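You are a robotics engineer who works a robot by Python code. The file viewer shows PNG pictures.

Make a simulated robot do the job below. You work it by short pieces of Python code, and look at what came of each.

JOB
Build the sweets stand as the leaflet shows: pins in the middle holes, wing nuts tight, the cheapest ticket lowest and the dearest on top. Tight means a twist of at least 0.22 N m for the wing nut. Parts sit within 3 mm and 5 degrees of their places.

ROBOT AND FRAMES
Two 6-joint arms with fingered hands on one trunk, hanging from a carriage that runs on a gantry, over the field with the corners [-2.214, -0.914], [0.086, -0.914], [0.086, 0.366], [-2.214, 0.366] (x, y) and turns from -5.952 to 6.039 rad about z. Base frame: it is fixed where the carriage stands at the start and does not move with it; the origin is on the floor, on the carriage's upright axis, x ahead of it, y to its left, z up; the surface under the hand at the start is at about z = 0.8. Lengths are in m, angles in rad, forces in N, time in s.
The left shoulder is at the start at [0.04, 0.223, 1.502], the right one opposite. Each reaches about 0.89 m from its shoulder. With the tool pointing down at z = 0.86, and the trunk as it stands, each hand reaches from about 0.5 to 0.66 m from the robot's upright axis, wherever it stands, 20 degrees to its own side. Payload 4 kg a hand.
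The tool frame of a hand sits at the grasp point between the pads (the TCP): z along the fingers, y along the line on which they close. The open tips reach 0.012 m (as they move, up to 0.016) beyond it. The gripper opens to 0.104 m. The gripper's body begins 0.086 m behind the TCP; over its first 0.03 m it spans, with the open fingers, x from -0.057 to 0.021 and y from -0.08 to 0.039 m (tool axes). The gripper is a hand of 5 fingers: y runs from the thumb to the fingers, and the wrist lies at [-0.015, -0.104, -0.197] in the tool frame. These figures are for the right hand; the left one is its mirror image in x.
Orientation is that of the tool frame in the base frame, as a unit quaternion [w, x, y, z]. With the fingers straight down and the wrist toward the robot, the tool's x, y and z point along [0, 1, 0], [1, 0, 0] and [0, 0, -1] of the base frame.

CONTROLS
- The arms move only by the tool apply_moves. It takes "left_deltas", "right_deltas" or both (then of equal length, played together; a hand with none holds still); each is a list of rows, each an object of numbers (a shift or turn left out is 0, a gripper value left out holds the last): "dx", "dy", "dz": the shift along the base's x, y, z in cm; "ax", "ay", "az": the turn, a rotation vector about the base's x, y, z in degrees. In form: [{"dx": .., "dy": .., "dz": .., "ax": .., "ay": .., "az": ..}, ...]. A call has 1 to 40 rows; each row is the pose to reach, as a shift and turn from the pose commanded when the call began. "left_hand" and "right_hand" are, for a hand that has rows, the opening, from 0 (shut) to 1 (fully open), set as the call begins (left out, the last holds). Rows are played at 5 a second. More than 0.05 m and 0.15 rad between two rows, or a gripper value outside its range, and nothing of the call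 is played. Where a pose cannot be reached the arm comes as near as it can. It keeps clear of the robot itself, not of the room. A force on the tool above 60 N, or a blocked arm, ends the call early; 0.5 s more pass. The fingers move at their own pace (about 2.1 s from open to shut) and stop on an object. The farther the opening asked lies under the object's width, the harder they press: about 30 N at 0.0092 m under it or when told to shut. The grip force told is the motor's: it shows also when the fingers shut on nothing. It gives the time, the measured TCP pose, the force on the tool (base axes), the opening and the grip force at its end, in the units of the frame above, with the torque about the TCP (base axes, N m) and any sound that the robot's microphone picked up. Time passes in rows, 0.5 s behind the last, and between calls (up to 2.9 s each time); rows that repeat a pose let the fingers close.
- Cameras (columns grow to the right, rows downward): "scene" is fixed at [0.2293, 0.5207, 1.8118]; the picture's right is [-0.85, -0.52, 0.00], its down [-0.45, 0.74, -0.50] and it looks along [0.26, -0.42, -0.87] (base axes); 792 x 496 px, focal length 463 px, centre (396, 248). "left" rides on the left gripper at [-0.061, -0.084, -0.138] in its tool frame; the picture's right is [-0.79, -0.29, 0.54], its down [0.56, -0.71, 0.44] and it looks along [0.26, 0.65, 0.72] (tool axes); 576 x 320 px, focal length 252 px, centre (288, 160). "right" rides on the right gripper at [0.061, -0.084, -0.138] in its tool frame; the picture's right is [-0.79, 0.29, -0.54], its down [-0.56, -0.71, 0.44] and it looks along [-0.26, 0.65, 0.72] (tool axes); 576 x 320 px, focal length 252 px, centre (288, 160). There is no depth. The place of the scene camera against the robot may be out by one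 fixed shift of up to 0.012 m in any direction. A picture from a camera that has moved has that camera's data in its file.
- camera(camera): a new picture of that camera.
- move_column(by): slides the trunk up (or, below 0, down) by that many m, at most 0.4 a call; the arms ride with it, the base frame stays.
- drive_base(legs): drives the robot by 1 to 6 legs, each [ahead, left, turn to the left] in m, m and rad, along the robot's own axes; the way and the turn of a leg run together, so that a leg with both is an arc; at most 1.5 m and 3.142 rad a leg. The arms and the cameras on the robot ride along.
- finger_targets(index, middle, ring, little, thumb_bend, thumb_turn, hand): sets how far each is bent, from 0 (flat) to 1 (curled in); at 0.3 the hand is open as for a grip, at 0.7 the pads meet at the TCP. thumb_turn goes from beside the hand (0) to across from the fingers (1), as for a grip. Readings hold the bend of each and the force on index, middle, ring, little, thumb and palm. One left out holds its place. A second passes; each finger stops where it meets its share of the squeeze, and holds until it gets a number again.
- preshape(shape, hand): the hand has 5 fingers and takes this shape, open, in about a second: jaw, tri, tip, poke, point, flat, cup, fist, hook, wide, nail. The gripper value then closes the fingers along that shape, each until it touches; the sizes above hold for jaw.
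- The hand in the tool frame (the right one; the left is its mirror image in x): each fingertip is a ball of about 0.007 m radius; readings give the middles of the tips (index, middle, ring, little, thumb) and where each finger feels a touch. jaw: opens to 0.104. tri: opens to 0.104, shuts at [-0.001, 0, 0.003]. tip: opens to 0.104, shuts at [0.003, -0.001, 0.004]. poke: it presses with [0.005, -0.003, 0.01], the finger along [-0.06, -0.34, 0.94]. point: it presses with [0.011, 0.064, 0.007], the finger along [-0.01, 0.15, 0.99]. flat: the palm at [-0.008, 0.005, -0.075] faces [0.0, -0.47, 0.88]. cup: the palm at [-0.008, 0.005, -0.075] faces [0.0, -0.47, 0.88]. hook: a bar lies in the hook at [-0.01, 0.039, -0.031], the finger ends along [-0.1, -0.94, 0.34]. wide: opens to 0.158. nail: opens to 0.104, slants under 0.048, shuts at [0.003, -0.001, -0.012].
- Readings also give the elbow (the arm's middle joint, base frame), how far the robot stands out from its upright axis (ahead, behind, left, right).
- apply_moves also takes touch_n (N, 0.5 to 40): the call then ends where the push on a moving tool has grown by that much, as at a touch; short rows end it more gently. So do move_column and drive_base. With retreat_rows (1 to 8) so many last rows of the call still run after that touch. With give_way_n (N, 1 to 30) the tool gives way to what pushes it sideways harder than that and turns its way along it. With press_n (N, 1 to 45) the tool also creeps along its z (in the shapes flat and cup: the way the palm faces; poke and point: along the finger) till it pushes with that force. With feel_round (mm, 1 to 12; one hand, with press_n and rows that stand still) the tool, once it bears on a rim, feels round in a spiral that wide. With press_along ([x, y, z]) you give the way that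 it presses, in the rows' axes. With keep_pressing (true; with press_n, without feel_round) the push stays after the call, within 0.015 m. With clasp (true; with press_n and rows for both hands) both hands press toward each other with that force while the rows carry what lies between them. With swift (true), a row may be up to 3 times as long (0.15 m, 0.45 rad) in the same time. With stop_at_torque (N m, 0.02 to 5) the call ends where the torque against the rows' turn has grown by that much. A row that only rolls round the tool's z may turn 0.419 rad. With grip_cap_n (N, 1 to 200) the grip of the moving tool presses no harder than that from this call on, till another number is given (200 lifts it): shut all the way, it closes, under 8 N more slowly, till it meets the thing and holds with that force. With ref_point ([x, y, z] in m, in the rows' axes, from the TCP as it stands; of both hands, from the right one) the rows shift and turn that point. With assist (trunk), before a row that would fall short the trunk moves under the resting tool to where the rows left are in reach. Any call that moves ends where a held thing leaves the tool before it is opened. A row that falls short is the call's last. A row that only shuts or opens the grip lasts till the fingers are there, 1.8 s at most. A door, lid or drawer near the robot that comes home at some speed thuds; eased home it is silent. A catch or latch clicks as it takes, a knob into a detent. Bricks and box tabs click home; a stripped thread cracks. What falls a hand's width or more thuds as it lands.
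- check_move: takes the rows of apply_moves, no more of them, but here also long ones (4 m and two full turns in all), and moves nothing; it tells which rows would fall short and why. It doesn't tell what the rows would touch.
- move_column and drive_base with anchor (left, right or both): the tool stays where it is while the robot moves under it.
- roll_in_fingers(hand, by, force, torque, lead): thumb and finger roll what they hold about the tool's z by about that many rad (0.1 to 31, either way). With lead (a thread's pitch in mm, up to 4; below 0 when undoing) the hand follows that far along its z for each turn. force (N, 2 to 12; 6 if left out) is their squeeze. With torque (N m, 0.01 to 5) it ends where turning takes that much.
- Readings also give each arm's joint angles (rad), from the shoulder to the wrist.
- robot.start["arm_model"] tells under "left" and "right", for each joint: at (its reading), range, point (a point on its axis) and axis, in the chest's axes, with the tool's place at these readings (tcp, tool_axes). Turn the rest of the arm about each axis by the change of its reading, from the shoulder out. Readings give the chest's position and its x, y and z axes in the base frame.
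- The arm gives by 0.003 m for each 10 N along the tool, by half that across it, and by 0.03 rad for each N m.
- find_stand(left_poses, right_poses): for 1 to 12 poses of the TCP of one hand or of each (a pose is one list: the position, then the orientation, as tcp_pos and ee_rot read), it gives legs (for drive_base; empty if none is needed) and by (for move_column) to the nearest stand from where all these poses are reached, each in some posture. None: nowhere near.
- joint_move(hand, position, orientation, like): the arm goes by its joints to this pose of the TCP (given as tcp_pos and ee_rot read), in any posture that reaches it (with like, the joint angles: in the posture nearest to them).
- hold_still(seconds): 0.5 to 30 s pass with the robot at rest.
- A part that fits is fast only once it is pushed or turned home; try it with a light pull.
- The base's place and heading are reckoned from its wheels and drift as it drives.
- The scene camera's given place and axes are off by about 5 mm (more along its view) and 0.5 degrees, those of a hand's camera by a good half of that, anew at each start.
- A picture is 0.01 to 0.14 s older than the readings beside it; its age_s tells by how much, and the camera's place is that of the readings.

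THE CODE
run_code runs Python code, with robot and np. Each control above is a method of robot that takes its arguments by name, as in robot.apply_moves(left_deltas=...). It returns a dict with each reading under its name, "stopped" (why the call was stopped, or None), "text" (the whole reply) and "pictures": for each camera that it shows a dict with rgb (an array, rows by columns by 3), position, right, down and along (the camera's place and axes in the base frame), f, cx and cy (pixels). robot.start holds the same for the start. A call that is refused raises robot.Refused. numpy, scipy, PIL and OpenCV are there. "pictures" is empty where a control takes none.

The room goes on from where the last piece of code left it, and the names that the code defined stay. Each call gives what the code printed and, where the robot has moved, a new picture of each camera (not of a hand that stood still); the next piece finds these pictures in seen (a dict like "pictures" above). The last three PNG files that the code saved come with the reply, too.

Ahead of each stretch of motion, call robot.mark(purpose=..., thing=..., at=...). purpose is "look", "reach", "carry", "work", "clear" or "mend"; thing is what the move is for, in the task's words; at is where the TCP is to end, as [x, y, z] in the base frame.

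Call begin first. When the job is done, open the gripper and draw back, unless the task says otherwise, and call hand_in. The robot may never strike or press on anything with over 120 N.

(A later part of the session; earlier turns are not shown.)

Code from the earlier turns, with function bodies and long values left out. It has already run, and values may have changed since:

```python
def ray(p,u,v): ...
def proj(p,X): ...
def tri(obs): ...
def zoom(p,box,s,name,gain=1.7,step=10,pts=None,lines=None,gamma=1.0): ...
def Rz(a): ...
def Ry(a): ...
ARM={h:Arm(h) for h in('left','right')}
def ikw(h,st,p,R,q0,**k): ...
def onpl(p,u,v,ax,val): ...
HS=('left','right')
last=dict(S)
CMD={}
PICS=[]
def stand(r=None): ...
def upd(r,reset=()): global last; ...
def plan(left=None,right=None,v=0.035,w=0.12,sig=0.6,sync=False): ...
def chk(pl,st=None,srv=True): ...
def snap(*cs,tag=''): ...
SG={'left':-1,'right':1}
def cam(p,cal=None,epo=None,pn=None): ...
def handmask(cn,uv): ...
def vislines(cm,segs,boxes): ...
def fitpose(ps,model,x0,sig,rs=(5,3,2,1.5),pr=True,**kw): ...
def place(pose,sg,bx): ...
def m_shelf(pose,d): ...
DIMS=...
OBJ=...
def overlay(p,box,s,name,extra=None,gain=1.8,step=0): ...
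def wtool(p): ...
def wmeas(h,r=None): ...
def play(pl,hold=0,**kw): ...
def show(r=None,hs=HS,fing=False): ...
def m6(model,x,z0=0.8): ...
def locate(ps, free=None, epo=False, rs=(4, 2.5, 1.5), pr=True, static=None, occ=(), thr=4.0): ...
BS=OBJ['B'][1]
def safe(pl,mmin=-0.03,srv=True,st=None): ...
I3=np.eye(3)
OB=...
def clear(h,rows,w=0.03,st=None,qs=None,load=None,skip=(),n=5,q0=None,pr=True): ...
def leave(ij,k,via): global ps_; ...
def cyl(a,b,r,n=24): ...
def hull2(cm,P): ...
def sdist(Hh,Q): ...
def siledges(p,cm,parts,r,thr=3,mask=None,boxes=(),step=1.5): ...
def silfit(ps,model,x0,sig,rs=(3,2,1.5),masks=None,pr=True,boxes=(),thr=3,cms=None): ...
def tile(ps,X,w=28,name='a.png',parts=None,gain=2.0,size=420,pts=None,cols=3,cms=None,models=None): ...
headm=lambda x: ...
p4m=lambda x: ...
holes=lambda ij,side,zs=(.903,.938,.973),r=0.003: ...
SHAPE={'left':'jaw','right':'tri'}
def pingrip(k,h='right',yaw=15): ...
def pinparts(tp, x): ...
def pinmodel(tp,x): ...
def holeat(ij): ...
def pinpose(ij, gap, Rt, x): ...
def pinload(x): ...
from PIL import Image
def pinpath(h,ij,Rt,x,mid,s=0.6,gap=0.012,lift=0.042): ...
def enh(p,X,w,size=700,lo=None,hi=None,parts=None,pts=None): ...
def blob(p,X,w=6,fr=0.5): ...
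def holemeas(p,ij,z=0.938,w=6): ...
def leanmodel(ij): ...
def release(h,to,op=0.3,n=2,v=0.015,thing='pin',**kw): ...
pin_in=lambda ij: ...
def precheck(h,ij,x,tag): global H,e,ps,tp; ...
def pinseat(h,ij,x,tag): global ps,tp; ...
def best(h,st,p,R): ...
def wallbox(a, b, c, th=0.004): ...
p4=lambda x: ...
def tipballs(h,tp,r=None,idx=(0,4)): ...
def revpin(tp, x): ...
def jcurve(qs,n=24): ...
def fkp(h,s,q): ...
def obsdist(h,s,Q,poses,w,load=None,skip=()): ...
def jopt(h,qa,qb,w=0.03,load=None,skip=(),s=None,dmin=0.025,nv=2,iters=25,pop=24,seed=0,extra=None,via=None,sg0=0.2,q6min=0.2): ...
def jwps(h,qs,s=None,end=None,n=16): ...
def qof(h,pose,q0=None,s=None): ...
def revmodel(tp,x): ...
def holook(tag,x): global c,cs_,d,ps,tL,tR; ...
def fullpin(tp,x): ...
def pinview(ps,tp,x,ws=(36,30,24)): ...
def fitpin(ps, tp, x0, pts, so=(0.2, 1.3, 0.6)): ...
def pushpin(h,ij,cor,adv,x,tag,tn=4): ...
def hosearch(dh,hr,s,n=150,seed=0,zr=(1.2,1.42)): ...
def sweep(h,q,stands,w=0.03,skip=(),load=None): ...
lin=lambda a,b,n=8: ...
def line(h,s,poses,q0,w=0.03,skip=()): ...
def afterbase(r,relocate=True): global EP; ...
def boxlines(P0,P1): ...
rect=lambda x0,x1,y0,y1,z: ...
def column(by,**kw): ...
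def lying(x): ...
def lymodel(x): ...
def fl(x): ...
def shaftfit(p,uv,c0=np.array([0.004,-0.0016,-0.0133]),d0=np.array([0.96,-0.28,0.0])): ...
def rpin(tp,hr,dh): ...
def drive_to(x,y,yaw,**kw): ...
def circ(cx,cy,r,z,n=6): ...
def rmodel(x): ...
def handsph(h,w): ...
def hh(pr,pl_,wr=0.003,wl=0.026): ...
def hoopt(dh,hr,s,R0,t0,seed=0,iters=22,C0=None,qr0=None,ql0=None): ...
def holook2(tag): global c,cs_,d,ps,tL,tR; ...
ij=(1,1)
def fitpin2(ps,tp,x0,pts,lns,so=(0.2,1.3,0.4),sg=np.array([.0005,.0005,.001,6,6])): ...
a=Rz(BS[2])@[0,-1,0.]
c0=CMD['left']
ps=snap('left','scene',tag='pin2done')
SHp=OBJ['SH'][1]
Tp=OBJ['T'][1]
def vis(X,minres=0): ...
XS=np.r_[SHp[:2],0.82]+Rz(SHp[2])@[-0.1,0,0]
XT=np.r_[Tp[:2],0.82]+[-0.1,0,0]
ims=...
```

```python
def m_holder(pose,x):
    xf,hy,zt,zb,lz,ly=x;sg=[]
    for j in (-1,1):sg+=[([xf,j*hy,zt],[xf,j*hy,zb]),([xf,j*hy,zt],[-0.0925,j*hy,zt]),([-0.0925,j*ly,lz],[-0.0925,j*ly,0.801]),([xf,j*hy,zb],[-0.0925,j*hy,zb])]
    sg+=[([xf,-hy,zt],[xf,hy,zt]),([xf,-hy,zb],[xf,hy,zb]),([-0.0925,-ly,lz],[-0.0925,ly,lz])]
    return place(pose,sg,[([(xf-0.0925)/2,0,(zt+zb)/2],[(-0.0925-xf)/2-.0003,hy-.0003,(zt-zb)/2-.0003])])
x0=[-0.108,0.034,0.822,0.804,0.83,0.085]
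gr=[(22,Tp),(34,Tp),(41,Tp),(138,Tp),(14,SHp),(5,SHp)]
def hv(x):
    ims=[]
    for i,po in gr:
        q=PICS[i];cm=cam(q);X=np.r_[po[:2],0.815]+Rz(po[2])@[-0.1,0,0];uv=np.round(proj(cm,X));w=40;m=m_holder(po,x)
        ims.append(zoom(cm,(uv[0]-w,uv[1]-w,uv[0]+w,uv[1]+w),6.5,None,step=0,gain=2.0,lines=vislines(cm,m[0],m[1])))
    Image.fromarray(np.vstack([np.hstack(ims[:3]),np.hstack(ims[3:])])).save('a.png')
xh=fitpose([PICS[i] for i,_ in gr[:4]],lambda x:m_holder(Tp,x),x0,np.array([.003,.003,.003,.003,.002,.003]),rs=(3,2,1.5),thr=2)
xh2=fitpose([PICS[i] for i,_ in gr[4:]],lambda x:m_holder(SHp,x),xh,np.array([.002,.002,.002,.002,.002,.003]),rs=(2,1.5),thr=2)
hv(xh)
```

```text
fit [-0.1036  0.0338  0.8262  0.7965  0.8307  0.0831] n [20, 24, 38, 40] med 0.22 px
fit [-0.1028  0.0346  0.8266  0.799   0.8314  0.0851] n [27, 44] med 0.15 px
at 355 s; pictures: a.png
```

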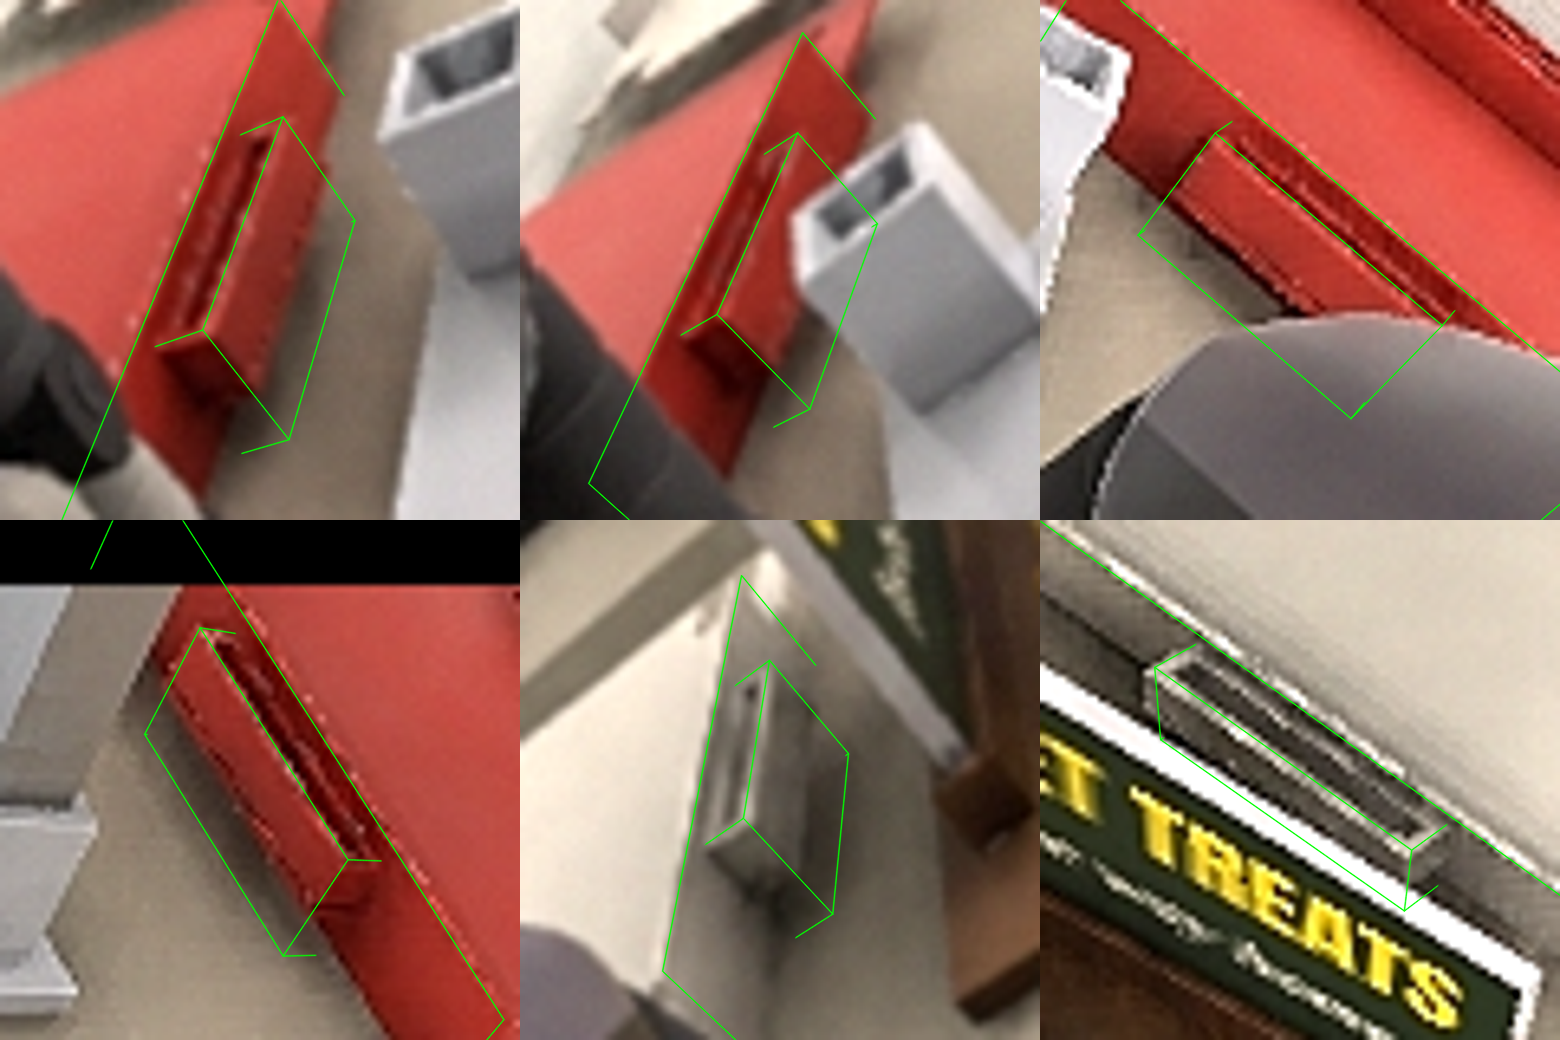

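```python
q=PICS[219];cm=cam(q);tl=wtool(PICS[220])
zoom(cm,(0,30,240,300),4.5,'a.png',step=20,gain=2.2)
def ontool(cm,tl,u,v,x):
    o,d=ray(cm,u,v);o=tl[1].T@(o-tl[0]);d=tl[1].T@d;return o+d*(x-o[0])/d[0]
print(tl[1].T@(cm['position']-tl[0]))
for nm,uv,x in (('DIP',(167,132),-0.017),('PIP',(93,104),-0.019),('nail tip',(213,158),-0.008),('thIP',(127,245),-0.009),('thMCP',(40,262),-0.013),('thnail',(190,232),0.0)):print(nm,ontool(cm,tl,*uv,x))
print(PICS[220]['r']['left_fingertips'],PICS[220]['r']['left_bend'])
```

```text
[-0.1275  0.0632 -0.0027]
DIP [-0.017   0.0321 -0.0093]
PIP [-0.019   0.0365 -0.0344]
nail tip [-0.008   0.0223  0.0121]
thIP [-0.009  -0.0304 -0.0162]
thMCP [-0.013  -0.0393 -0.047 ]
thnail [ 0.     -0.0259  0.0117]
[[-0.0071, 0.0218, 0.0042], [0.01, 0.021, 0.0044], [0.0263, -0.0072, -0.0557], [0.0419, -0.0095, -0.0614], [-0.0002, -0.0223, 0.0024]] [0.59, 0.6, 0.95, 0.96, 0.59, 1.0]
at 355 s; pictures: a.png
```

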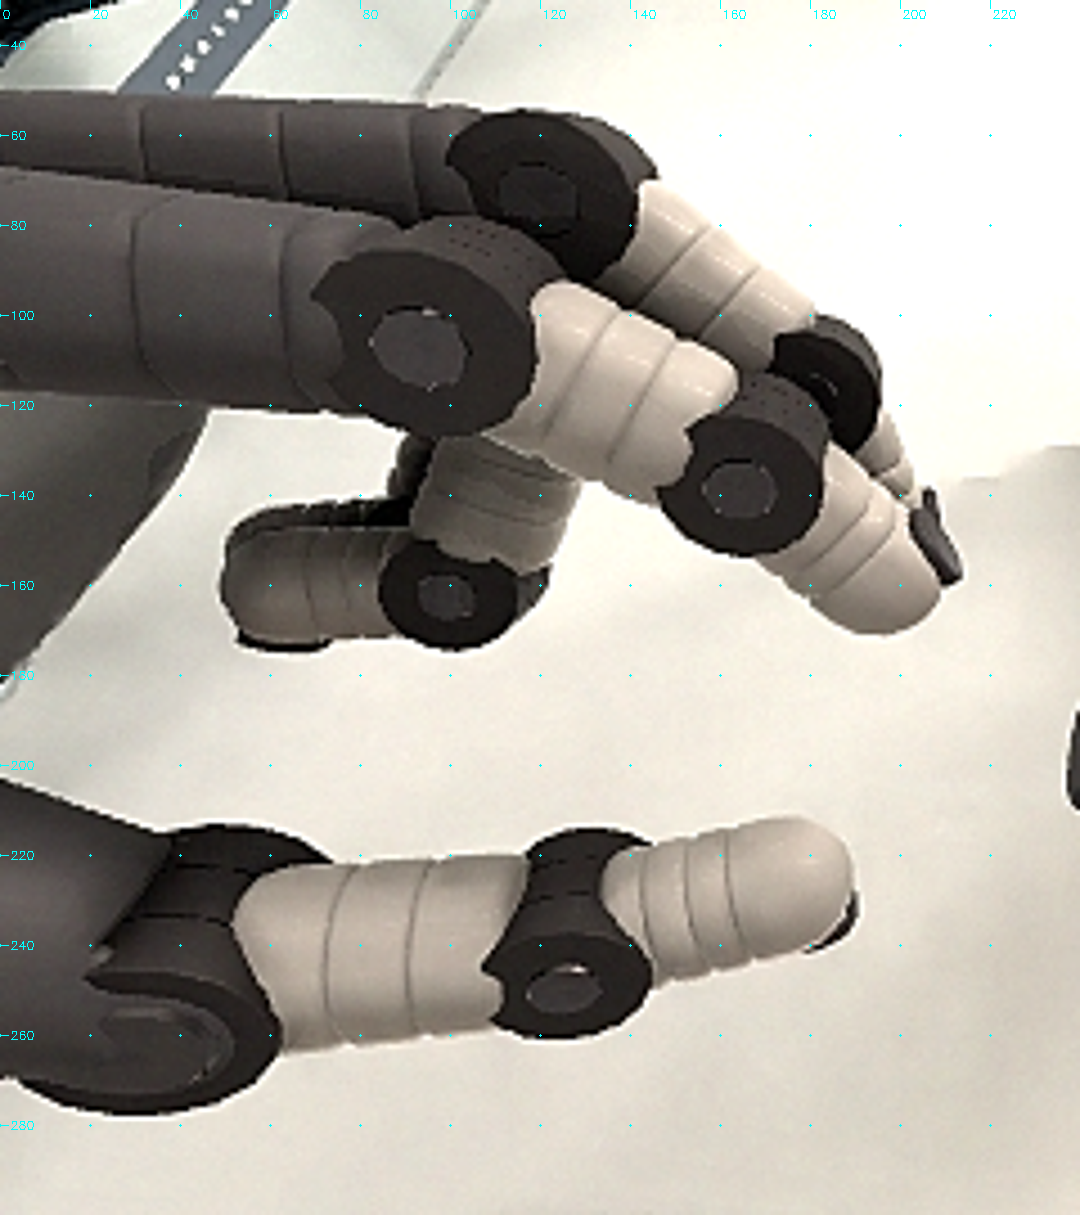

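```python
print('bracket low end',tri([(cam(PICS[171]),229,95),(cam(PICS[219]),284,162),(cam(PICS[229]),279,168)]))
print('board corner',tri([(cam(PICS[171]),67,63),(cam(PICS[219]),254,38),(cam(PICS[229]),246,50)]))
print('right bracket',onpl(cam(PICS[172]),408,101,np.array([0.889,0,0]),np.array([1.,0,0])) if False else [ (lambda o,d:o+d*(0.889-o[0])/d[0])(*ray(cam(PICS[172]),408,101))])
def endR(h,th,yaw=0,roll=0):
    s,c=np.sin(np.radians(th)),np.cos(np.radians(th));j=1 if h=='left' else -1
    z=np.array([0,-j*c,-s]);y=np.array([0,j*s,-c]);return Rz(yaw)@Ry(roll)@np.c_[np.cross(y,z),y,z]
def endpose(h,P,hy,th,under,w,xo=0.0,zc=-0.0072,roll=0):
    # P: (x, y, z of the plate's top, yaw); 'under': how far the middles of the finger tips lie inside the edge
    j=1 if h=='left' else -1;R=endR(h,th,P[3],roll);tip=np.array([-0.0015*SG[h],0.007+w/2,0.004])
    X=np.array(P[:3])+Rz(P[3])@[xo,j*(hy-under),zc];return (X-R@tip,R)
PS=np.array([SHp[0],SHp[1],0.8155,SHp[2]]);SH0=dict(SHAPE);SHAPE.update(left='tri',right='tri')
OBs={k:OB.pop(k) for k in ('bk_near','bk_far','bk_left','bk_right','floor','bracket')}
QS={'left':np.array([1.0,0.0,0,0.7,1.0,-1.5,1.0]),'right':np.array([1.0,0.0,0,0.7,1.0,-1.5,1.0])}
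for h in HS:
    print(h,best(h,[0.084,-0.40,1.17,0],*endpose(h,PS,0.135,50,0.008,0.025,-0.005)))
    print(h,best(h,[0.084,0.063,1.48,0],*endpose(h,[BS[0],BS[1],1.125,BS[2]],0.135,50,0.008,0.01,-0.005)))
    print(h,best(h,[0.084,0.063,1.48,0],*endpose(h,[BS[0],BS[1],0.943,BS[2]],0.135,50,0.008,0.01,-0.005)))
SHAPE.update(SH0)
```

```text
bracket low end (array([0.875, 0.184, 1.428]), [array([-0.65, -0.38]), array([ 1.17, -0.07]), array([-1.08,  0.72])])
board corner (array([0.6152, 0.2017, 1.6024]), [array([-0.94, -0.35]), array([ 0.21, -0.08]), array([-0.17,  0.71])])
right bracket [array([ 0.889, -0.528,  1.439])]
left [(np.float64(0.06), array([ 1.03, -0.14,  0.  ,  0.72, -0.02, -1.75,  1.6 ]))]
left []
left [(np.float64(-0.13), array([ 0.08, -0.33,  0.  ,  1.61, -0.28, -1.7 ,  1.55]))]
right [(np.float64(-0.1), array([ 0.94, -0.3 ,  0.  ,  0.86, -0.13, -1.8 ,  1.86]))]
right []
right [(np.float64(-0.14), array([ 0.07, -0.34,  0.  ,  1.63, -0.29, -1.69,  1.57]))]
at 355 s; pictures: none, as the robot has not moved
```

```python
OB['upshelf']=([0.75,-0.17,1.612],[0.14,0.38,0.012],I3);OB['upbr1']=([0.79,0.184,1.52],[0.1,0.012,0.095],I3);OB['upbr2']=([0.79,-0.528,1.52],[0.1,0.012,0.095],I3)
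def q_(h,s,pose,q0):
    q,e=ikw(h,s,pose[0],pose[1],np.array(q0,float));return q if e<1e-3 else None
fm=lambda h,q:'  none ' if q is None else '%5.2f %s'%(ARM[h].margin(q),np.round(q[[0,1,3,4,5]],2))
for th in (30,36,42):
  for roll in (0,-8,8):
    print('th',th,'roll',roll)
    for nm,s,P in (('pick',[0.084,-0.37,1.15,0],PS),('pick',[0.084,-0.37,1.22,0],PS),('high',[0.084,0.063,1.5,0],[BS[0],BS[1],1.125,BS[2]]),('high',[0.0,0.063,1.5,0],[BS[0],BS[1],1.125,BS[2]]),('high',[0.0,0.063,1.6,0],[BS[0],BS[1],1.125,BS[2]])):
        print('  ',nm,s[0],s[2],' | '.join(fm(h,q_(h,s,endpose(h,P,0.135,th,0.008,0.01,-0.005,roll=roll),[0.6,-0.1,0,1.2,0.1,-1.6,1.5])) for h in HS))
```

```text
th 30 roll 0
   pick 0.084 1.15  0.16 [ 1.05 -0.04  0.71  0.39 -1.76] |  0.10 [ 0.86 -0.1   1.08  0.35 -1.86]
   pick 0.084 1.22   none  |  0.11 [ 0.83 -0.09  0.91  0.34 -1.68]
   high 0.084 1.5   none  |   none 
   high 0.0 1.5   none  |   none 
   high 0.0 1.6  0.10 [ 0.33 -0.1   1.52  0.32 -1.83] |  0.10 [ 0.31 -0.1   1.55  0.32 -1.83]
th 30 roll -8
   pick 0.084 1.15  0.16 [ 0.91 -0.04  0.98  0.39 -1.76] |  0.09 [ 0.76 -0.11  1.25  0.3  -1.81]
   pick 0.084 1.22  0.16 [ 0.89 -0.04  0.79  0.38 -1.56] |  0.10 [ 0.71 -0.1   1.11  0.3  -1.63]
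   high 0.084 1.5   none  |   none 
   high 0.0 1.5   none  |   none 
   high 0.0 1.6  0.10 [ 0.25 -0.1   1.63  0.3  -1.73] |  0.09 [ 0.23 -0.11  1.65  0.3  -1.72]
th 30 roll 8
   pick 0.084 1.15   none  |  0.12 [ 0.98 -0.08  0.85  0.39 -1.88]
   pick 0.084 1.22   none  |  0.12 [ 1.   -0.08  0.59  0.38 -1.66]
   high 0.084 1.5   none  |   none 
   high 0.0 1.5   none  |   none 
   high 0.0 1.6  0.08 [ 0.42 -0.09  1.4   0.35 -1.92] |  0.08 [ 0.4  -0.09  1.43  0.35 -1.92]
th 36 roll 0
   pick 0.084 1.15  0.12 [ 1.05 -0.08  0.73  0.26 -1.78] |  0.06 [ 0.88 -0.14  1.05  0.21 -1.88]
   pick 0.084 1.22  0.11 [ 1.09 -0.08  0.41  0.26 -1.51] |  0.07 [ 0.84 -0.13  0.9   0.2  -1.69]
   high 0.084 1.5   none  |   none 
   high 0.0 1.5   none  |   none 
   high 0.0 1.6  0.04 [ 0.34 -0.16  1.52  0.15 -1.85] |  0.04 [ 0.32 -0.16  1.54  0.15 -1.85]
th 36 roll -8
   pick 0.084 1.15  0.11 [ 0.9  -0.09  1.01  0.25 -1.77] |  0.04 [ 0.77 -0.16  1.23  0.16 -1.82]
   pick 0.084 1.22  0.12 [ 0.87 -0.08  0.83  0.25 -1.58] |  0.05 [ 0.72 -0.15  1.1   0.16 -1.64]
   high 0.084 1.5   none  |   none 
   high 0.0 1.5   none  |   none 
   high 0.0 1.6  0.03 [ 0.25 -0.17  1.63  0.13 -1.74] |  0.02 [ 0.24 -0.18  1.65  0.12 -1.74]
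th 36 roll 8
   pick 0.084 1.15   none  |  0.08 [ 1.01 -0.12  0.81  0.27 -1.89]
   pick 0.084 1.22   none  |  0.08 [ 1.02 -0.12  0.56  0.26 -1.66]
   high 0.084 1.5   none  |   none 
   high 0.0 1.5   none  |   none 
   high 0.0 1.6  0.06 [ 0.43 -0.14  1.39  0.19 -1.94] |  0.06 [ 0.41 -0.14  1.42  0.19 -1.94]
th 42 roll 0
   pick 0.084 1.15  0.08 [ 1.04 -0.12  0.74  0.13 -1.78] |  0.01 [ 0.9  -0.19  1.01  0.08 -1.88]
   pick 0.084 1.22  0.08 [ 1.06 -0.12  0.48  0.14 -1.54] |  0.03 [ 0.86 -0.17  0.86  0.07 -1.69]
   high 0.084 1.5   none  |   none 
   high 0.0 1.5   none  |   none 
   high 0.0 1.6 -0.02 [ 0.35 -0.22  1.5  -0.01 -1.84] | -0.02 [ 0.33 -0.22  1.52 -0.02 -1.85]
th 42 roll -8
   pick 0.084 1.15  0.07 [ 0.9  -0.13  1.01  0.11 -1.77] | -0.01 [ 0.79 -0.21  1.2   0.01 -1.82]
   pick 0.084 1.22  0.08 [ 0.86 -0.12  0.85  0.11 -1.58] |  0.00 [ 0.74 -0.2   1.07  0.01 -1.64]
   high 0.084 1.5   none  |   none 
   high 0.0 1.5   none  |   none 
   high 0.0 1.6 -0.04 [ 0.26 -0.24  1.61 -0.04 -1.73] | -0.04 [ 0.24 -0.24  1.63 -0.05 -1.73]
th 42 roll 8
   pick 0.084 1.15   none  |  0.04 [ 1.04 -0.16  0.75  0.14 -1.89]
   pick 0.084 1.22   none  |  0.05 [ 1.05 -0.15  0.5   0.14 -1.65]
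   high 0.084 1.5   none  |   none 
   high 0.0 1.5   none  |   none 
   high 0.0 1.6  0.00 [ 0.44 -0.2   1.37  0.03 -1.94] |  0.00 [ 0.42 -0.2   1.39  0.03 -1.94]
at 355 s; pictures: none, as the robot has not moved
```

```python
_handsph2=handsph
def handsph(h,w):
    P,Rr=_handsph2(h,w)
    if SHAPE[h] in('tri','jaw','tip') and w<0.06:
        P=P.copy();Rr=Rr.copy();o=0.007+w/2;sg=SG[h]
        for f,x in ((0,0.007),(1,-0.0102)):
            if f==1 and SHAPE[h]=='tip':continue
            P[6*f:6*f+4]=[[x*sg,o,.004],[x*sg,o+.0125-.14*w,-.009],[x*sg,o+.018-.23*w,-.022],[x*sg,o+.0235-.33*w,-.035]];Rr[6*f:6*f+4]=[.007,.008,.008,.01]
    return P,Rr
OB['red']=([Tp[0],Tp[1],0.8145],[0.0925,0.145,0.0012],I3);OB['redlipF']=([Tp[0]-0.097,Tp[1],0.816],[0.007,0.085,0.015],I3);OB['redlipB']=([Tp[0]+0.087,Tp[1],0.82],[0.012,0.088,0.02],I3)
SHAPE.update(left='tri',right='tri')
W0=0.03;XO=-0.005;RO=-3
for s in ([0.084,-0.37,1.18,0],[0.084,-0.385,1.18,0]):
  for h,seq in (('left',[(52,-0.010,0.03),(52,-0.010,0.0),(46,0.002,0),(34,0.011,0)]),('right',[(38,-0.012,0.03),(36,-0.012,0),(34,0.011,0)])):
    for th,un,dz in seq:
        po=endpose(h,PS+[0,0,dz,0],0.135,th,un,W0,XO,roll=RO);q=q_(h,s,po,[0.9,-0.1,0,0.9,0.2,-1.7,1.6]);print(h,th,un,dz,fm(h,q),end='')
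        clear(h,[po],W0,st=s,qs=[q],skip=('shelf',),n=4)
s=[0.084,-0.375,1.18,0]
QG={h:q_(h,s,endpose(h,PS,0.135,34,0.011,W0,XO,roll=RO),[0.9,-0.1,0,0.9,0.2,-1.7,1.6]) for h in HS}
# the stand that puts the same arm posture over the posts
def carrystand(s,P0,P1):
    dy=P1[3]-P0[3];c=np.array(P1[:3])+Rz(dy)@(np.array(s[:3])-np.array(P0[:3]));return [*c,s[3]+np.radians(dy)]
for z in (1.125,1.0,0.943):
    s1=carrystand(s,PS,[BS[0],BS[1],z,BS[2]]);print(np.round(s1,3))
    for h in HS:clear(h,[fkp(h,s1,QG[h])],W0,st=s1,qs=[QG[h]],n=4)
```

```text
left 52 -0.01 0.03  0.02 [ 0.99 -0.18  0.85 -0.09 -1.79]  clear left red-hand7 27mm@0; table-hand6 30mm@0; wall-hand40 57mm@0; redlipF-hand21 64mm@0
left 52 -0.01 0.0  0.02 [ 0.97 -0.18  0.79 -0.09 -1.71]  clear left table-hand6 0mm@0; red-hand9 5mm@0; redlipF-hand22 48mm@0; wall-hand40 57mm@0
left 46 0.002 0  0.04 [ 0.97 -0.16  0.81  0.03 -1.72]  clear left table-hand6 0mm@0; red-hand9 6mm@0; redlipF-hand23 47mm@0; wall-hand40 56mm@0
left 34 0.011 0  0.12 [ 0.97 -0.08  0.8   0.29 -1.72]  clear left table-hand7 -0mm@0; red-hand15 4mm@0; redlipF-hand23 39mm@0; post-1-1-arm13 47mm@0
right 38 -0.012 0.03  0.06 [ 0.85 -0.14  1.15  0.16 -1.89]  clear right table-hand6 30mm@0; wshelf-hand3 70mm@0; letters-hand5 81mm@0; wall-hand40 85mm@0
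right 36 -0.012 0  0.08 [ 0.81 -0.12  1.11  0.21 -1.82]  clear right table-hand7 0mm@0; wshelf-hand4 45mm@0; letters-hand29 73mm@0; wall-hand40 85mm@0
right 34 0.011 0  0.05 [ 0.82 -0.15  1.09  0.22 -1.8 ]  clear right table-hand7 -0mm@0; wshelf-hand5 59mm@0; tray-hand20 80mm@0; rack-arm8 83mm@0
left 52 -0.01 0.03  0.04 [ 0.99 -0.16  0.86 -0.07 -1.8 ]  clear left red-hand7 27mm@0; table-hand6 30mm@0; wall-hand40 57mm@0; redlipF-hand21 64mm@0
left 52 -0.01 0.0  0.05 [ 0.97 -0.15  0.8  -0.07 -1.72]  clear left table-hand6 0mm@0; red-hand9 5mm@0; redlipF-hand22 48mm@0; wall-hand40 57mm@0
left 46 0.002 0  0.07 [ 0.97 -0.13  0.82  0.05 -1.73]  clear left table-hand6 0mm@0; red-hand9 6mm@0; redlipF-hand23 47mm@0; wall-hand40 56mm@0
left 34 0.011 0  0.14 [ 0.97 -0.06  0.8   0.3  -1.73]  clear left table-hand7 -0mm@0; red-hand15 4mm@0; redlipF-hand23 39mm@0; post-1-1-arm13 53mm@0
right 38 -0.012 0.03  0.03 [ 0.85 -0.17  1.14  0.14 -1.88]  clear right table-hand6 30mm@0; wshelf-hand3 70mm@0; letters-hand5 81mm@0; wall-hand40 85mm@0
right 36 -0.012 0  0.05 [ 0.81 -0.15  1.1   0.18 -1.81]  clear right table-hand7 0mm@0; wshelf-hand4 45mm@0; letters-hand29 73mm@0; wall-hand40 85mm@0
right 34 0.011 0  0.02 [ 0.82 -0.18  1.08  0.2  -1.78]  clear right table-hand7 -0mm@0; wshelf-hand5 59mm@0; tray-hand20 80mm@0; wall-hand40 84mm@0
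[-0.157  0.001  1.49   0.069]
  clear left post-11-hand7 47mm@0; post11-hand1 56mm@0; upbr1-hand40 167mm@0; pinNL-hand7 170mm@0
  clear right post-1-1-hand7 47mm@0; post1-1-hand1 57mm@0; pinNR-hand7 170mm@0; pinFR-hand1 174mm@0
[-0.157  0.001  1.364  0.069]
  clear left post-11-hand19 18mm@0; post11-hand27 47mm@0; pinNL-hand7 59mm@0; pinFL-hand1 67mm@0
  clear right post-1-1-hand19 18mm@0; post1-1-hand27 47mm@0; pinNR-hand7 59mm@0; pinFR-hand1 68mm@0
[-0.157  0.001  1.307  0.069]
  clear left post-11-hand19 18mm@0; pinNL-hand20 21mm@0; post-11-arm2 37mm@0; post11-hand40 41mm@0
  clear right post-1-1-hand19 18mm@0; pinNR-hand20 21mm@0; post-1-1-arm2 38mm@0; post1-1-hand40 41mm@0
at 355 s; pictures: none, as the robot has not moved
```

```python
SP=[0.082,-0.372,1.18,0.0]
HOV={'left':endpose('left',PS+[0,0,0.05,0],0.135,52,-0.011,W0,XO,roll=RO),'right':endpose('right',PS+[0,0,0.05,0],0.135,37,-0.013,W0,XO,roll=RO)}
QH={h:q_(h,SP,HOV[h],QG[h]) for h in HS};print(QH)
clear('right',[CMD['right']],0.104)
s0=stand();paths={}
for h in HS:
    qs=jopt(h,qof(h,CMD[h]),QH[h],w=0.035 if h=='left' else 0.06,dmin=0.035,iters=18);paths[h]=jwps(h,qs)
pl=plan(left=paths['left'],right=paths['right'],v=0.04,w=0.14);chk(pl)
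clear('left',pl['left'],0.035);clear('right',pl['right'][:6],0.1);clear('right',pl['right'],0.04)
print(np.round([hh(a_,b_) for a_,b_ in zip(pl['right'],pl['left'])],2))
S1=list(SP);S1[2]=s0[2]
for h in HS:sweep(h,QH[h],lin(s0,S1,10)+lin(S1,SP,6))
print(np.round([r[0] for r in pl['left']],2)[::3],np.round([r[0] for r in pl['right']],2)[::3])
```

```text
{'left': array([ 1.0185, -0.1765,  0.    ,  0.8601, -0.081 , -1.8312,  1.6138]), 'right': array([ 0.8703, -0.134 ,  0.    ,  1.1645,  0.1914, -1.9311,  1.8209])}
  clear right post-1-1-hand18 51mm@0; post-1-1-arm21 128mm@0; post-11-hand24 140mm@0; post1-1-hand19 144mm@0; pinNR-hand39 148mm@0
  jopt left cost 0.57 len 0.29 rot 1.79 slack 0.000 margin 0.02
  jopt right cost 0.80 len 0.33 rot 3.07 slack 0.002 margin 0.07
left 25 rows; err 0.000 min margin 0.02 min|q6| 1.07 max dq 0.15 end [ 1.02 -0.18  0.    0.86 -0.08 -1.83  1.61]
right 25 rows; err 0.000 min margin 0.07 min|q6| 0.60 max dq 0.30 end [ 0.87 -0.13  0.    1.16  0.19 -1.93  1.82]
every row is in reach
left fingertips at the last pose, as now bent (base frame): [[0.754, 0.232, 1.112], [0.737, 0.233, 1.111], [0.718, 0.247, 1.175], [0.702, 0.251, 1.181], [0.742, 0.196, 1.142]]
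right fingertips at the last pose, as now bent (base frame): [[0.731, -0.072, 1.125], [0.709, -0.085, 1.164], [0.693, -0.087, 1.17], [0.676, -0.09, 1.176], [0.723, -0.048, 1.157]]
  clear left pinFL-hand6 24mm@0; upbr1-arm21 28mm@23; post11-hand6 37mm@0; upbr1-hand39 51mm@24; wall-hand40 67mm@24
  clear right post-1-1-hand27 36mm@5; post1-1-hand20 85mm@5; post-1-1-arm21 119mm@5; post-11-hand24 141mm@1; pinNR-hand39 146mm@2
  clear right post-1-1-hand37 37mm@4; post1-1-hand19 42mm@8; post-1-1-arm10 84mm@17; wall-hand40 94mm@24; post1-1-arm7 121mm@20
[0.31 0.31 0.31 0.32 0.32 0.33 0.33 0.32 0.31 0.29 0.28 0.27 0.26 0.25 0.25 0.24 0.24 0.24 0.23 0.23 0.23 0.23 0.23 0.23 0.23]
  sweep left [0.028 0.03  0.03  0.051 0.063 0.062 0.06  0.059 0.058 0.057 0.057 0.057 0.057 0.057 0.057 0.023]
  sweep right [0.094 0.093 0.092 0.091 0.09  0.089 0.071 0.047 0.035 0.027 0.027 0.078 0.085 0.085 0.073 0.024]
[[0.58 0.24 0.94]
 [0.62 0.27 0.98]
 [0.66 0.28 1.03]
 [0.71 0.27 1.08]
 [0.74 0.23 1.12]
 [0.75 0.22 1.13]
 [0.75 0.21 1.13]
 [0.75 0.22 1.13]
 [0.75 0.22 1.13]] [[ 0.43  0.02  1.16]
 [ 0.45  0.02  1.16]
 [ 0.5  -0.01  1.17]
 [ 0.6  -0.03  1.16]
 [ 0.68 -0.05  1.15]
 [ 0.72 -0.05  1.14]
 [ 0.73 -0.05  1.14]
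 [ 0.73 -0.05  1.13]
 [ 0.73 -0.05  1.13]]
at 355 s; pictures: scene
```

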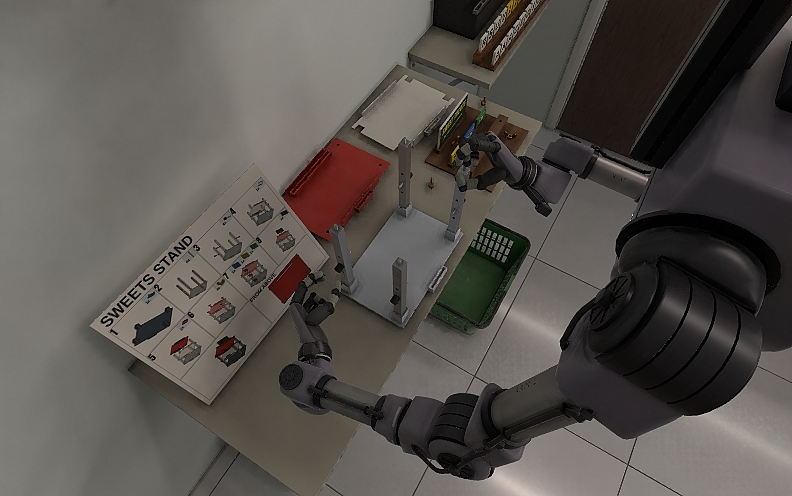

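```python
robot.mark(purpose='reach',thing='shelf',at=list(endpose('right',PS,0.135,34,0.011,W0,XO,roll=RO)[0]))
r=upd(robot.preshape(shape='tri',hand='right'))
pl=plan(left=paths['left'],right=paths['right'],v=0.04,w=0.125);safe(pl)
r=play(pl,left_hand=0.29,right_hand=0.29);show();assert not r['stopped']
r=drive_to(SP[0],SP[1],0.0);assert not r['stopped']
pH=snap('left','right','scene',tag='overshelf');locate(pH[:2],epo=True)
for h in HS:CMD[h]=wmeas(h)
s1=stand();s2=list(s1);s2[2]=1.18
for h in HS:sweep(h,np.array(last[h+'_joint angles']),lin(s1,s2,8))
```

```text
left 27 rows m 0.02 |q6| 1.08 dq 0.13 end [ 1.02 -0.18  0.    0.86 -0.08 -1.83  1.61]
  right 27 rows m 0.07 |q6| 0.60 dq 0.27 end [ 0.87 -0.13  0.    1.16  0.19 -1.93  1.82]
t 362.3 stopped: None | stand [0.072 0.07  1.436 0.005]
  left [0.7478 0.2163 1.1287] [-3.7 38.2 83. ] err [ 0.2 -0.9 -2.1] [-0.2  0.1 -0.4] F [-1.2, -0.8, -1.0] T [-0.05, -0.01, 0.03] w 0.0309 g 0.1 q [ 1.01 -0.18  0.    0.88 -0.08 -1.84  1.61]
  right [ 0.7256 -0.0499  1.1331] [  4.3  52.8 -91. ] err [-1.3  1.2 -0.9] [-0.1  0.4 -0.1] F [0.4, 0.5, -0.2] T [0.0, 0.0, 0.02] w 0.031 g 0.0 q [ 0.86 -0.14  0.    1.18  0.19 -1.94  1.82]
   stops so far: 1, the hardest at 65 N
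t 365.2 stopped: None | stand [ 0.08  -0.363  1.435 -0.003]
  left [ 0.7564 -0.2206  1.1291] [-3.7 38.2 82.5] err [0. 0. 0.] [0. 0. 0.] F [-0.8, -0.6, 0.1] T [0.03, 0.01, -0.01] w 0.0309 g 0.2 q [ 1.01 -0.18  0.    0.87 -0.08 -1.84  1.61]
  right [ 0.7315 -0.4907  1.1317] [  4.5  52.7 -91.5] err [0. 0. 0.] [0. 0. 0.] F [0.3, -0.3, -0.6] T [-0.02, 0.01, 0.03] w 0.031 g 0.0 q [ 0.86 -0.14  0.    1.18  0.19 -1.94  1.82]
   stops so far: 1, the hardest at 65 N
epo [ 0.0025  0.0026 -0.0009] l/T:31(0.12) l/SH:69(0.10) l/B:24(0.26) l/S11:50(0.11) l/S-11:26(0.20) r/T:26(0.15) r/SH:62(0.12)
  sweep left [0.06  0.06  0.06  0.06  0.06  0.06  0.059 0.025]
  sweep right [0.029 0.065 0.09  0.09  0.09  0.09  0.057 0.021]
at 365 s; pictures: scene, right, left
```

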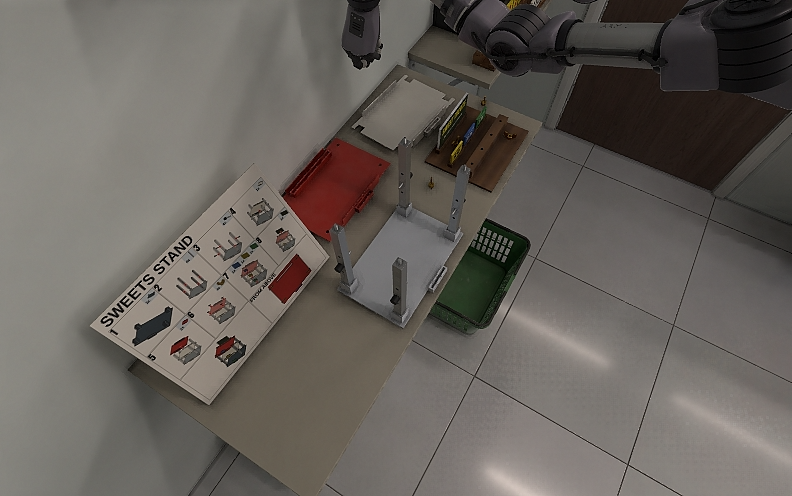

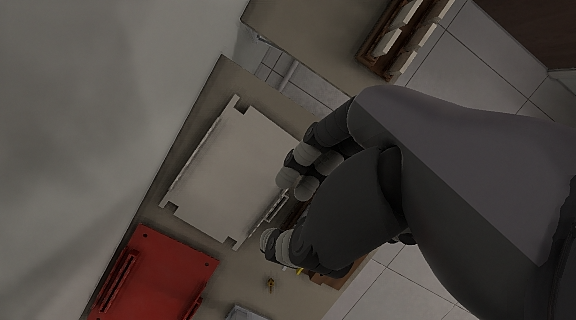

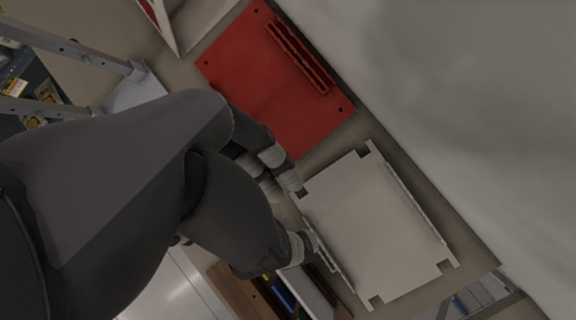

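```python
r=column(-0.258)
pH2=snap('left','right','scene',tag='shelfhover')
X=locate(pH[:2]+pH2[:2],free={'SH':(lambda x:m_shelf(x,DIMS['shelf']),SHp,[.003,.003,1])},static=[k for k in OBJ if k!='SH'])
for h,q in zip(HS,pH2):print(h,wtool(q)[0]-CMD[h][0])
Image.fromarray(np.vstack([overlay(q,(0,0,576,320),2.4,None,gain=1.7) for q in pH2[:2]])).save('a.png')
```

```text
t 368.9 stopped: None | stand [ 0.081 -0.362  1.18  -0.003]
  left [ 0.7566 -0.2177  0.8717] [-3.7 38.2 82.7] err [-0.4 -0.2  0.6] [0. 0. 0.] F [0.0, 0.3, 0.5] T [0.02, 0.02, -0.01] w 0.0309 g 0.0 q [ 1.01 -0.18  0.    0.88 -0.08 -1.84  1.61]
  right [ 0.7334 -0.4862  0.8755] [  4.7  52.7 -91.2] err [0.2 1.5 1.8] [-0.  -0.1 -0.1] F [-0.2, -0.5, -0.3] T [-0.01, 0.01, 0.05] w 0.031 g 0.0 q [ 0.86 -0.14  0.    1.18  0.19 -1.94  1.82]
   stops so far: 1, the hardest at 65 N
SH [ 0.7515 -0.3587 -4.7906] +- [0.0002 0.0002 0.0559]
epo [ 0.0025  0.0026 -0.0009] l/SH:69(0.07) l/T:31(0.10) l/B:24(0.28) l/S11:50(0.12) l/S-11:26(0.18) r/SH:62(0.13) r/T:26(0.18) l/SH:47(0.09) l/T:22(0.18) l/B:6(0.12) r/SH:51(0.15)
left [ 0.0011 -0.0017  0.0015]
right [0.0006 0.0025 0.0022]
at 369 s; pictures: scene, right, left, a.png
```

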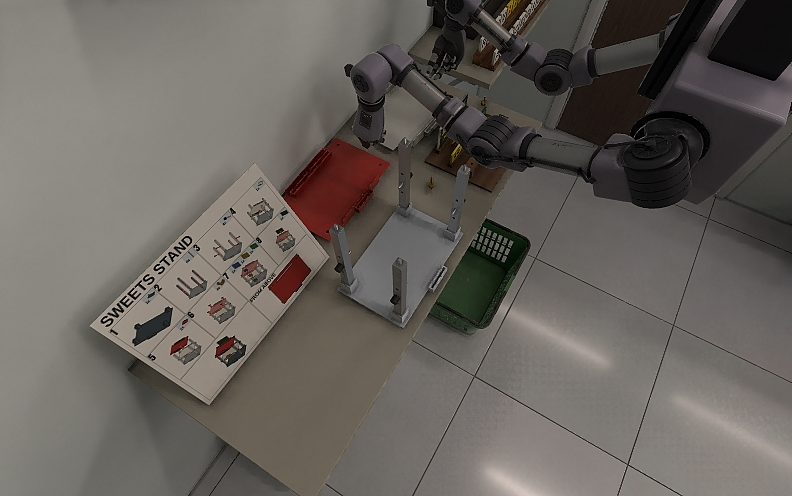

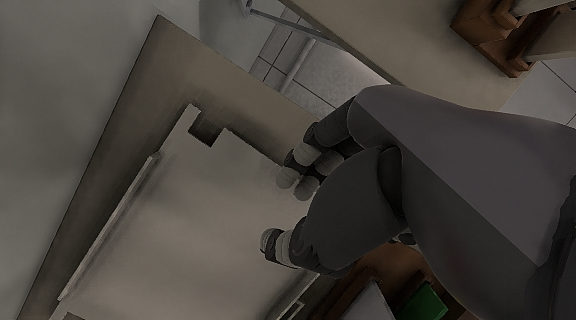

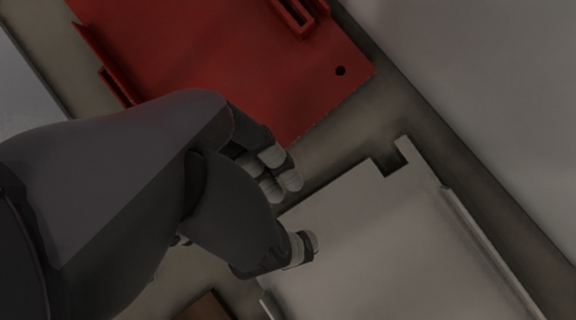

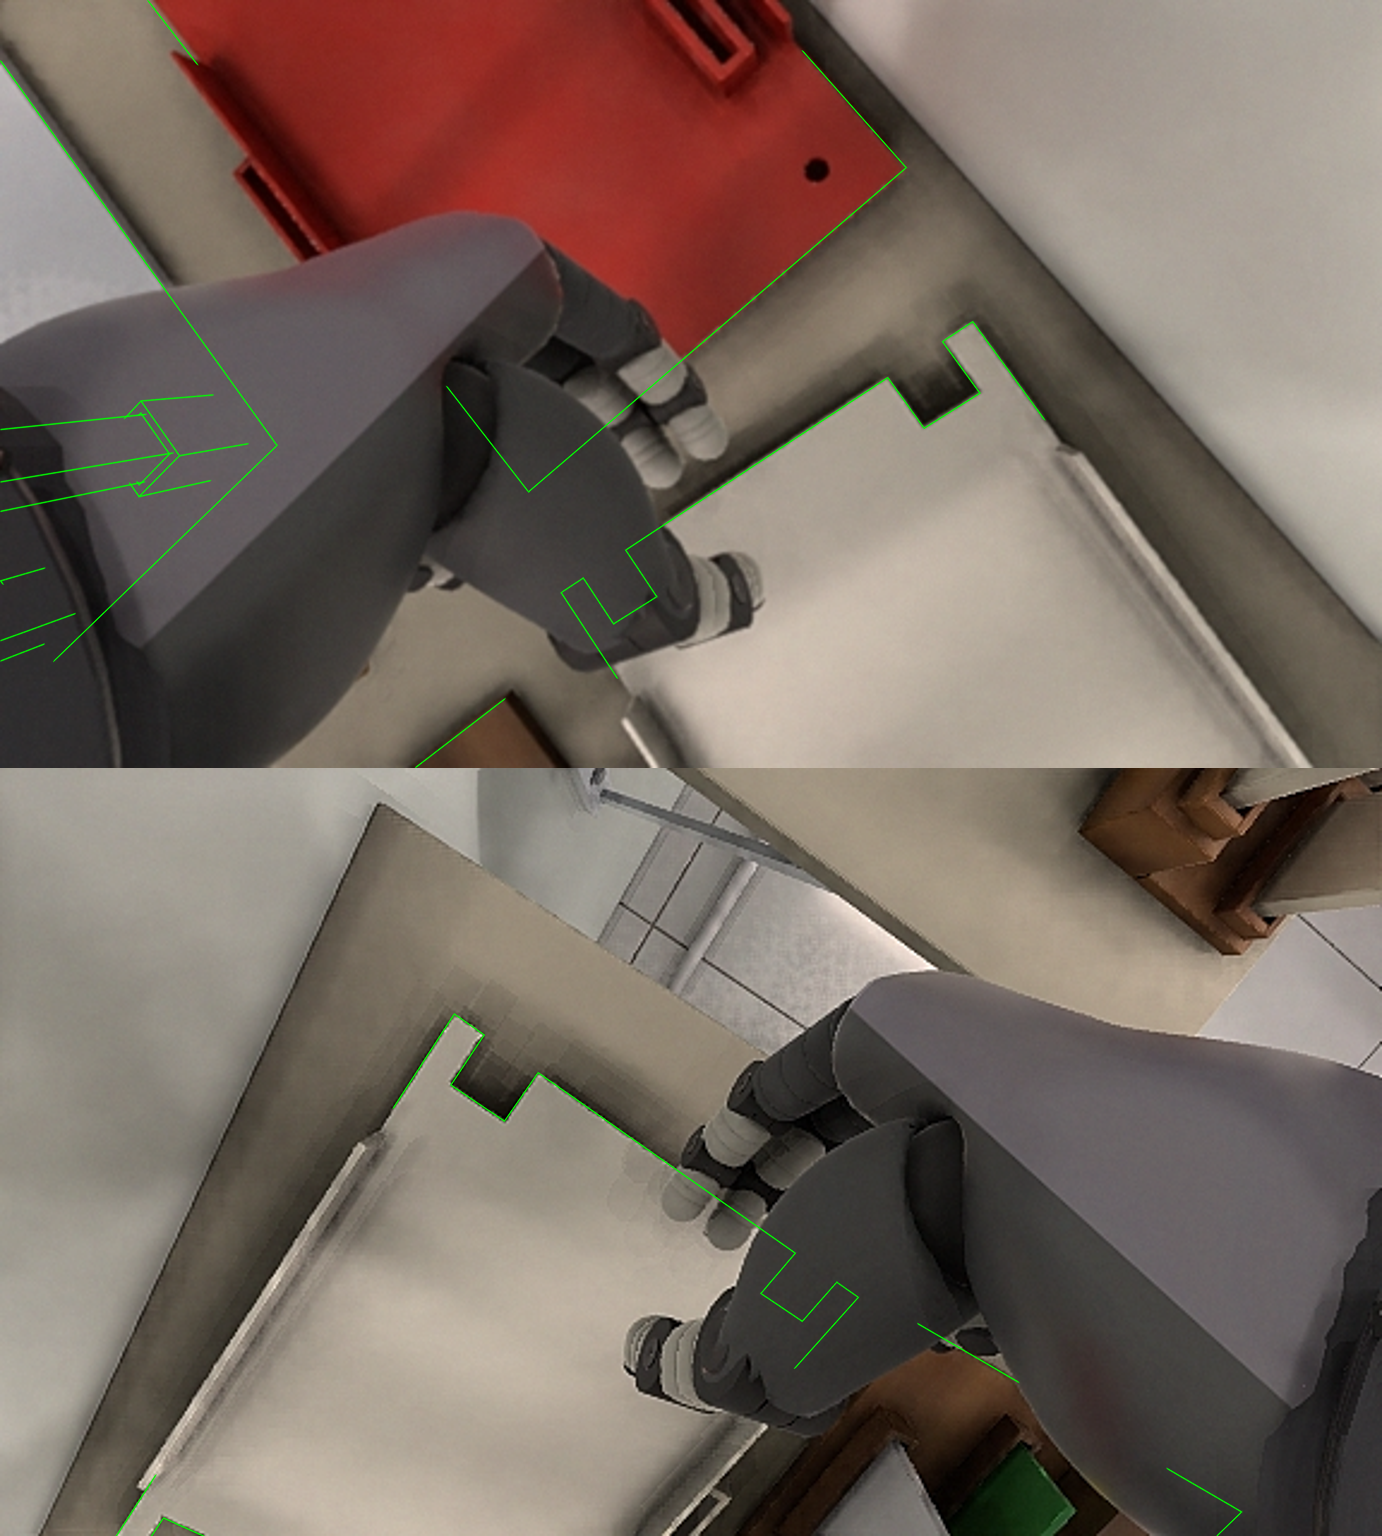

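```python
PS=np.array([0.7515,-0.3587,0.8155,-4.79]);OBJ['SH'][1]=PS[[0,1,3]].copy()
OFF={'left':np.array([0.0005,-0.001,0.001]),'right':np.array([0.0005,0.0015,0.0015])}
def EP_(h,P,hy,th,un,dz=0,w=W0):
    p,R=endpose(h,np.array(P)+[0,0,dz,0],hy,th,un,w,XO,roll=RO);return (p-OFF[h],R)
wl=[EP_('left',PS,0.135,50,-0.011,0.02),EP_('left',PS,0.135,50,-0.0105,0.002)+(0.006,)]
wr=[EP_('right',PS,0.135,36,-0.013,0.02),EP_('right',PS,0.135,35,-0.0115,0.002)+(0.006,)]
pl=plan(left=wl,right=wr,v=0.012,sig=0.5,sync=True);safe(pl)
for h in HS:clear(h,pl[h],W0,skip=('shelf','table'))
r=play(pl);show(fing=True)
def tipsin(P,hy,tp=None):
    for h in HS:
        t=tp[h] if tp else wmeas(h);T=np.array(last[h+'_fingertips'])[[0,1,4]];X=(t[0]+T@t[1].T-np.array(P[:3]))@Rz(P[3]);X[:,1]=hy-np.abs(X[:,1])
        print('  ',h,'x,under,z-top (mm): index',np.round(X[0]*1000,1),'middle',np.round(X[1]*1000,1),'thumb',np.round(X[2]*1000,1))
def shelflook(tag,free=True,name='SH',model=None,P0=None,hy=0.135,sig=(.004,.004,1.5,.003,1.5,1.5),ws=70):
    global pS,TP
    pS=snap('left','right','scene',tag=tag);model=model or (lambda x:m_shelf(x,DIMS['shelf']))
    X=locate(pS[:2],free={name:(lambda x:m6(model,x,0.8155),P0,list(sig))},static=[k for k in OBJ if k!=name])[name]
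    TP={h:wtool(q) for h,q in zip(HS,pS)};tipsin([X[0],X[1],0.8155+X[3],X[2]],hy,TP)
    ims=[]
    for h,q in zip(HS,pS):
        m=m6(model,X,0.8155);b=(230,110,450,290) if h=='left' else (126,110,346,290)
        ims.append(zoom(cam(q),b,3.5,None,step=0,gain=2.0,lines=vislines(cam(q),m[0],m[1])))
    Image.fromarray(np.hstack(ims)).save('a.png');return X
X6=shelflook('shelfside',P0=[PS[0],PS[1],PS[3],0,0,0],sig=(.0003,.0003,.1,.0002,.05,.05))
```

```text
left 8 rows m 0.03 |q6| 1.71 dq 0.03 end [ 0.98 -0.17  0.    0.77 -0.04 -1.71  1.62]
  right 8 rows m 0.06 |q6| 1.81 dq 0.03 end [ 0.82 -0.1   0.    1.1   0.24 -1.81  1.78]
  clear left red-hand8 3mm@7; redlipF-hand22 45mm@7; wall-hand40 57mm@4; post-1-1-arm13 69mm@7; pinNR-arm13 74mm@7
  clear right wshelf-hand4 44mm@7; letters-hand29 71mm@7; wall-hand40 86mm@4; tray-hand19 88mm@7; rack-arm8 88mm@7
t 371.0 stopped: None | stand [ 0.082 -0.363  1.18  -0.003]
  left [ 0.7589 -0.2268  0.8296] [-3.7 39.4 82.8] err [ 1.3 -0.2  3. ] [ 0.6  0.1 -0.1] F [-0.1, -1.0, 5.2] T [0.21, 0.0, 0.01] w 0.0301 g 0.0 q [ 0.98 -0.18  0.    0.79 -0.06 -1.73  1.62]
    ff [0.0, 5.2, 0.1, 0.0, 0.0, 0.1] tips [[-0.0064, 0.022, 0.0043], [0.0098, 0.0202, 0.0028], [0.0271, -0.0062, -0.054], [0.0422, -0.0098, -0.0623], [0.0004, -0.0235, 0.0031]]
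  right [ 0.7358 -0.4968  0.8317] [  5.4  54.6 -90.6] err [ 0.9 -0.3  2.5] [-0.3 -0.1 -0.2] F [0.1, -0.9, 5.0] T [-0.13, 0.08, -0.02] w 0.0307 g 0.1 q [ 0.82 -0.1   0.    1.11  0.24 -1.82  1.78]
    ff [0.1, 4.5, 0.0, 0.0, 0.0, 0.0] tips [[0.0074, 0.0225, 0.0033], [-0.0095, 0.0186, 0.0029], [-0.026, -0.0075, -0.0556], [-0.0422, -0.0084, -0.0617], [-0.0007, -0.0229, 0.003]]
   stops so far: 1, the hardest at 65 N
SH [ 0.7511 -0.3586 -4.7453 -0.0001  0.0016  0.0033] +- [0.0002 0.0003 0.08   0.0002 0.0495 0.0496]
epo [ 0.0025  0.0026 -0.0009] l/SH:51(0.15) r/SH:42(0.06)
   left x,under,z-top (mm): index [  4.2 -10.6  -2.6] middle [-12.1 -10.3  -1.1] thumb [-4.1 23.7 26.9]
   right x,under,z-top (mm): index [  5.7 -13.3  -3.1] middle [-11.3 -11.3  -0.6] thumb [-4.3 12.7 33.6]
at 371 s; pictures: scene, right, left, a.png
```

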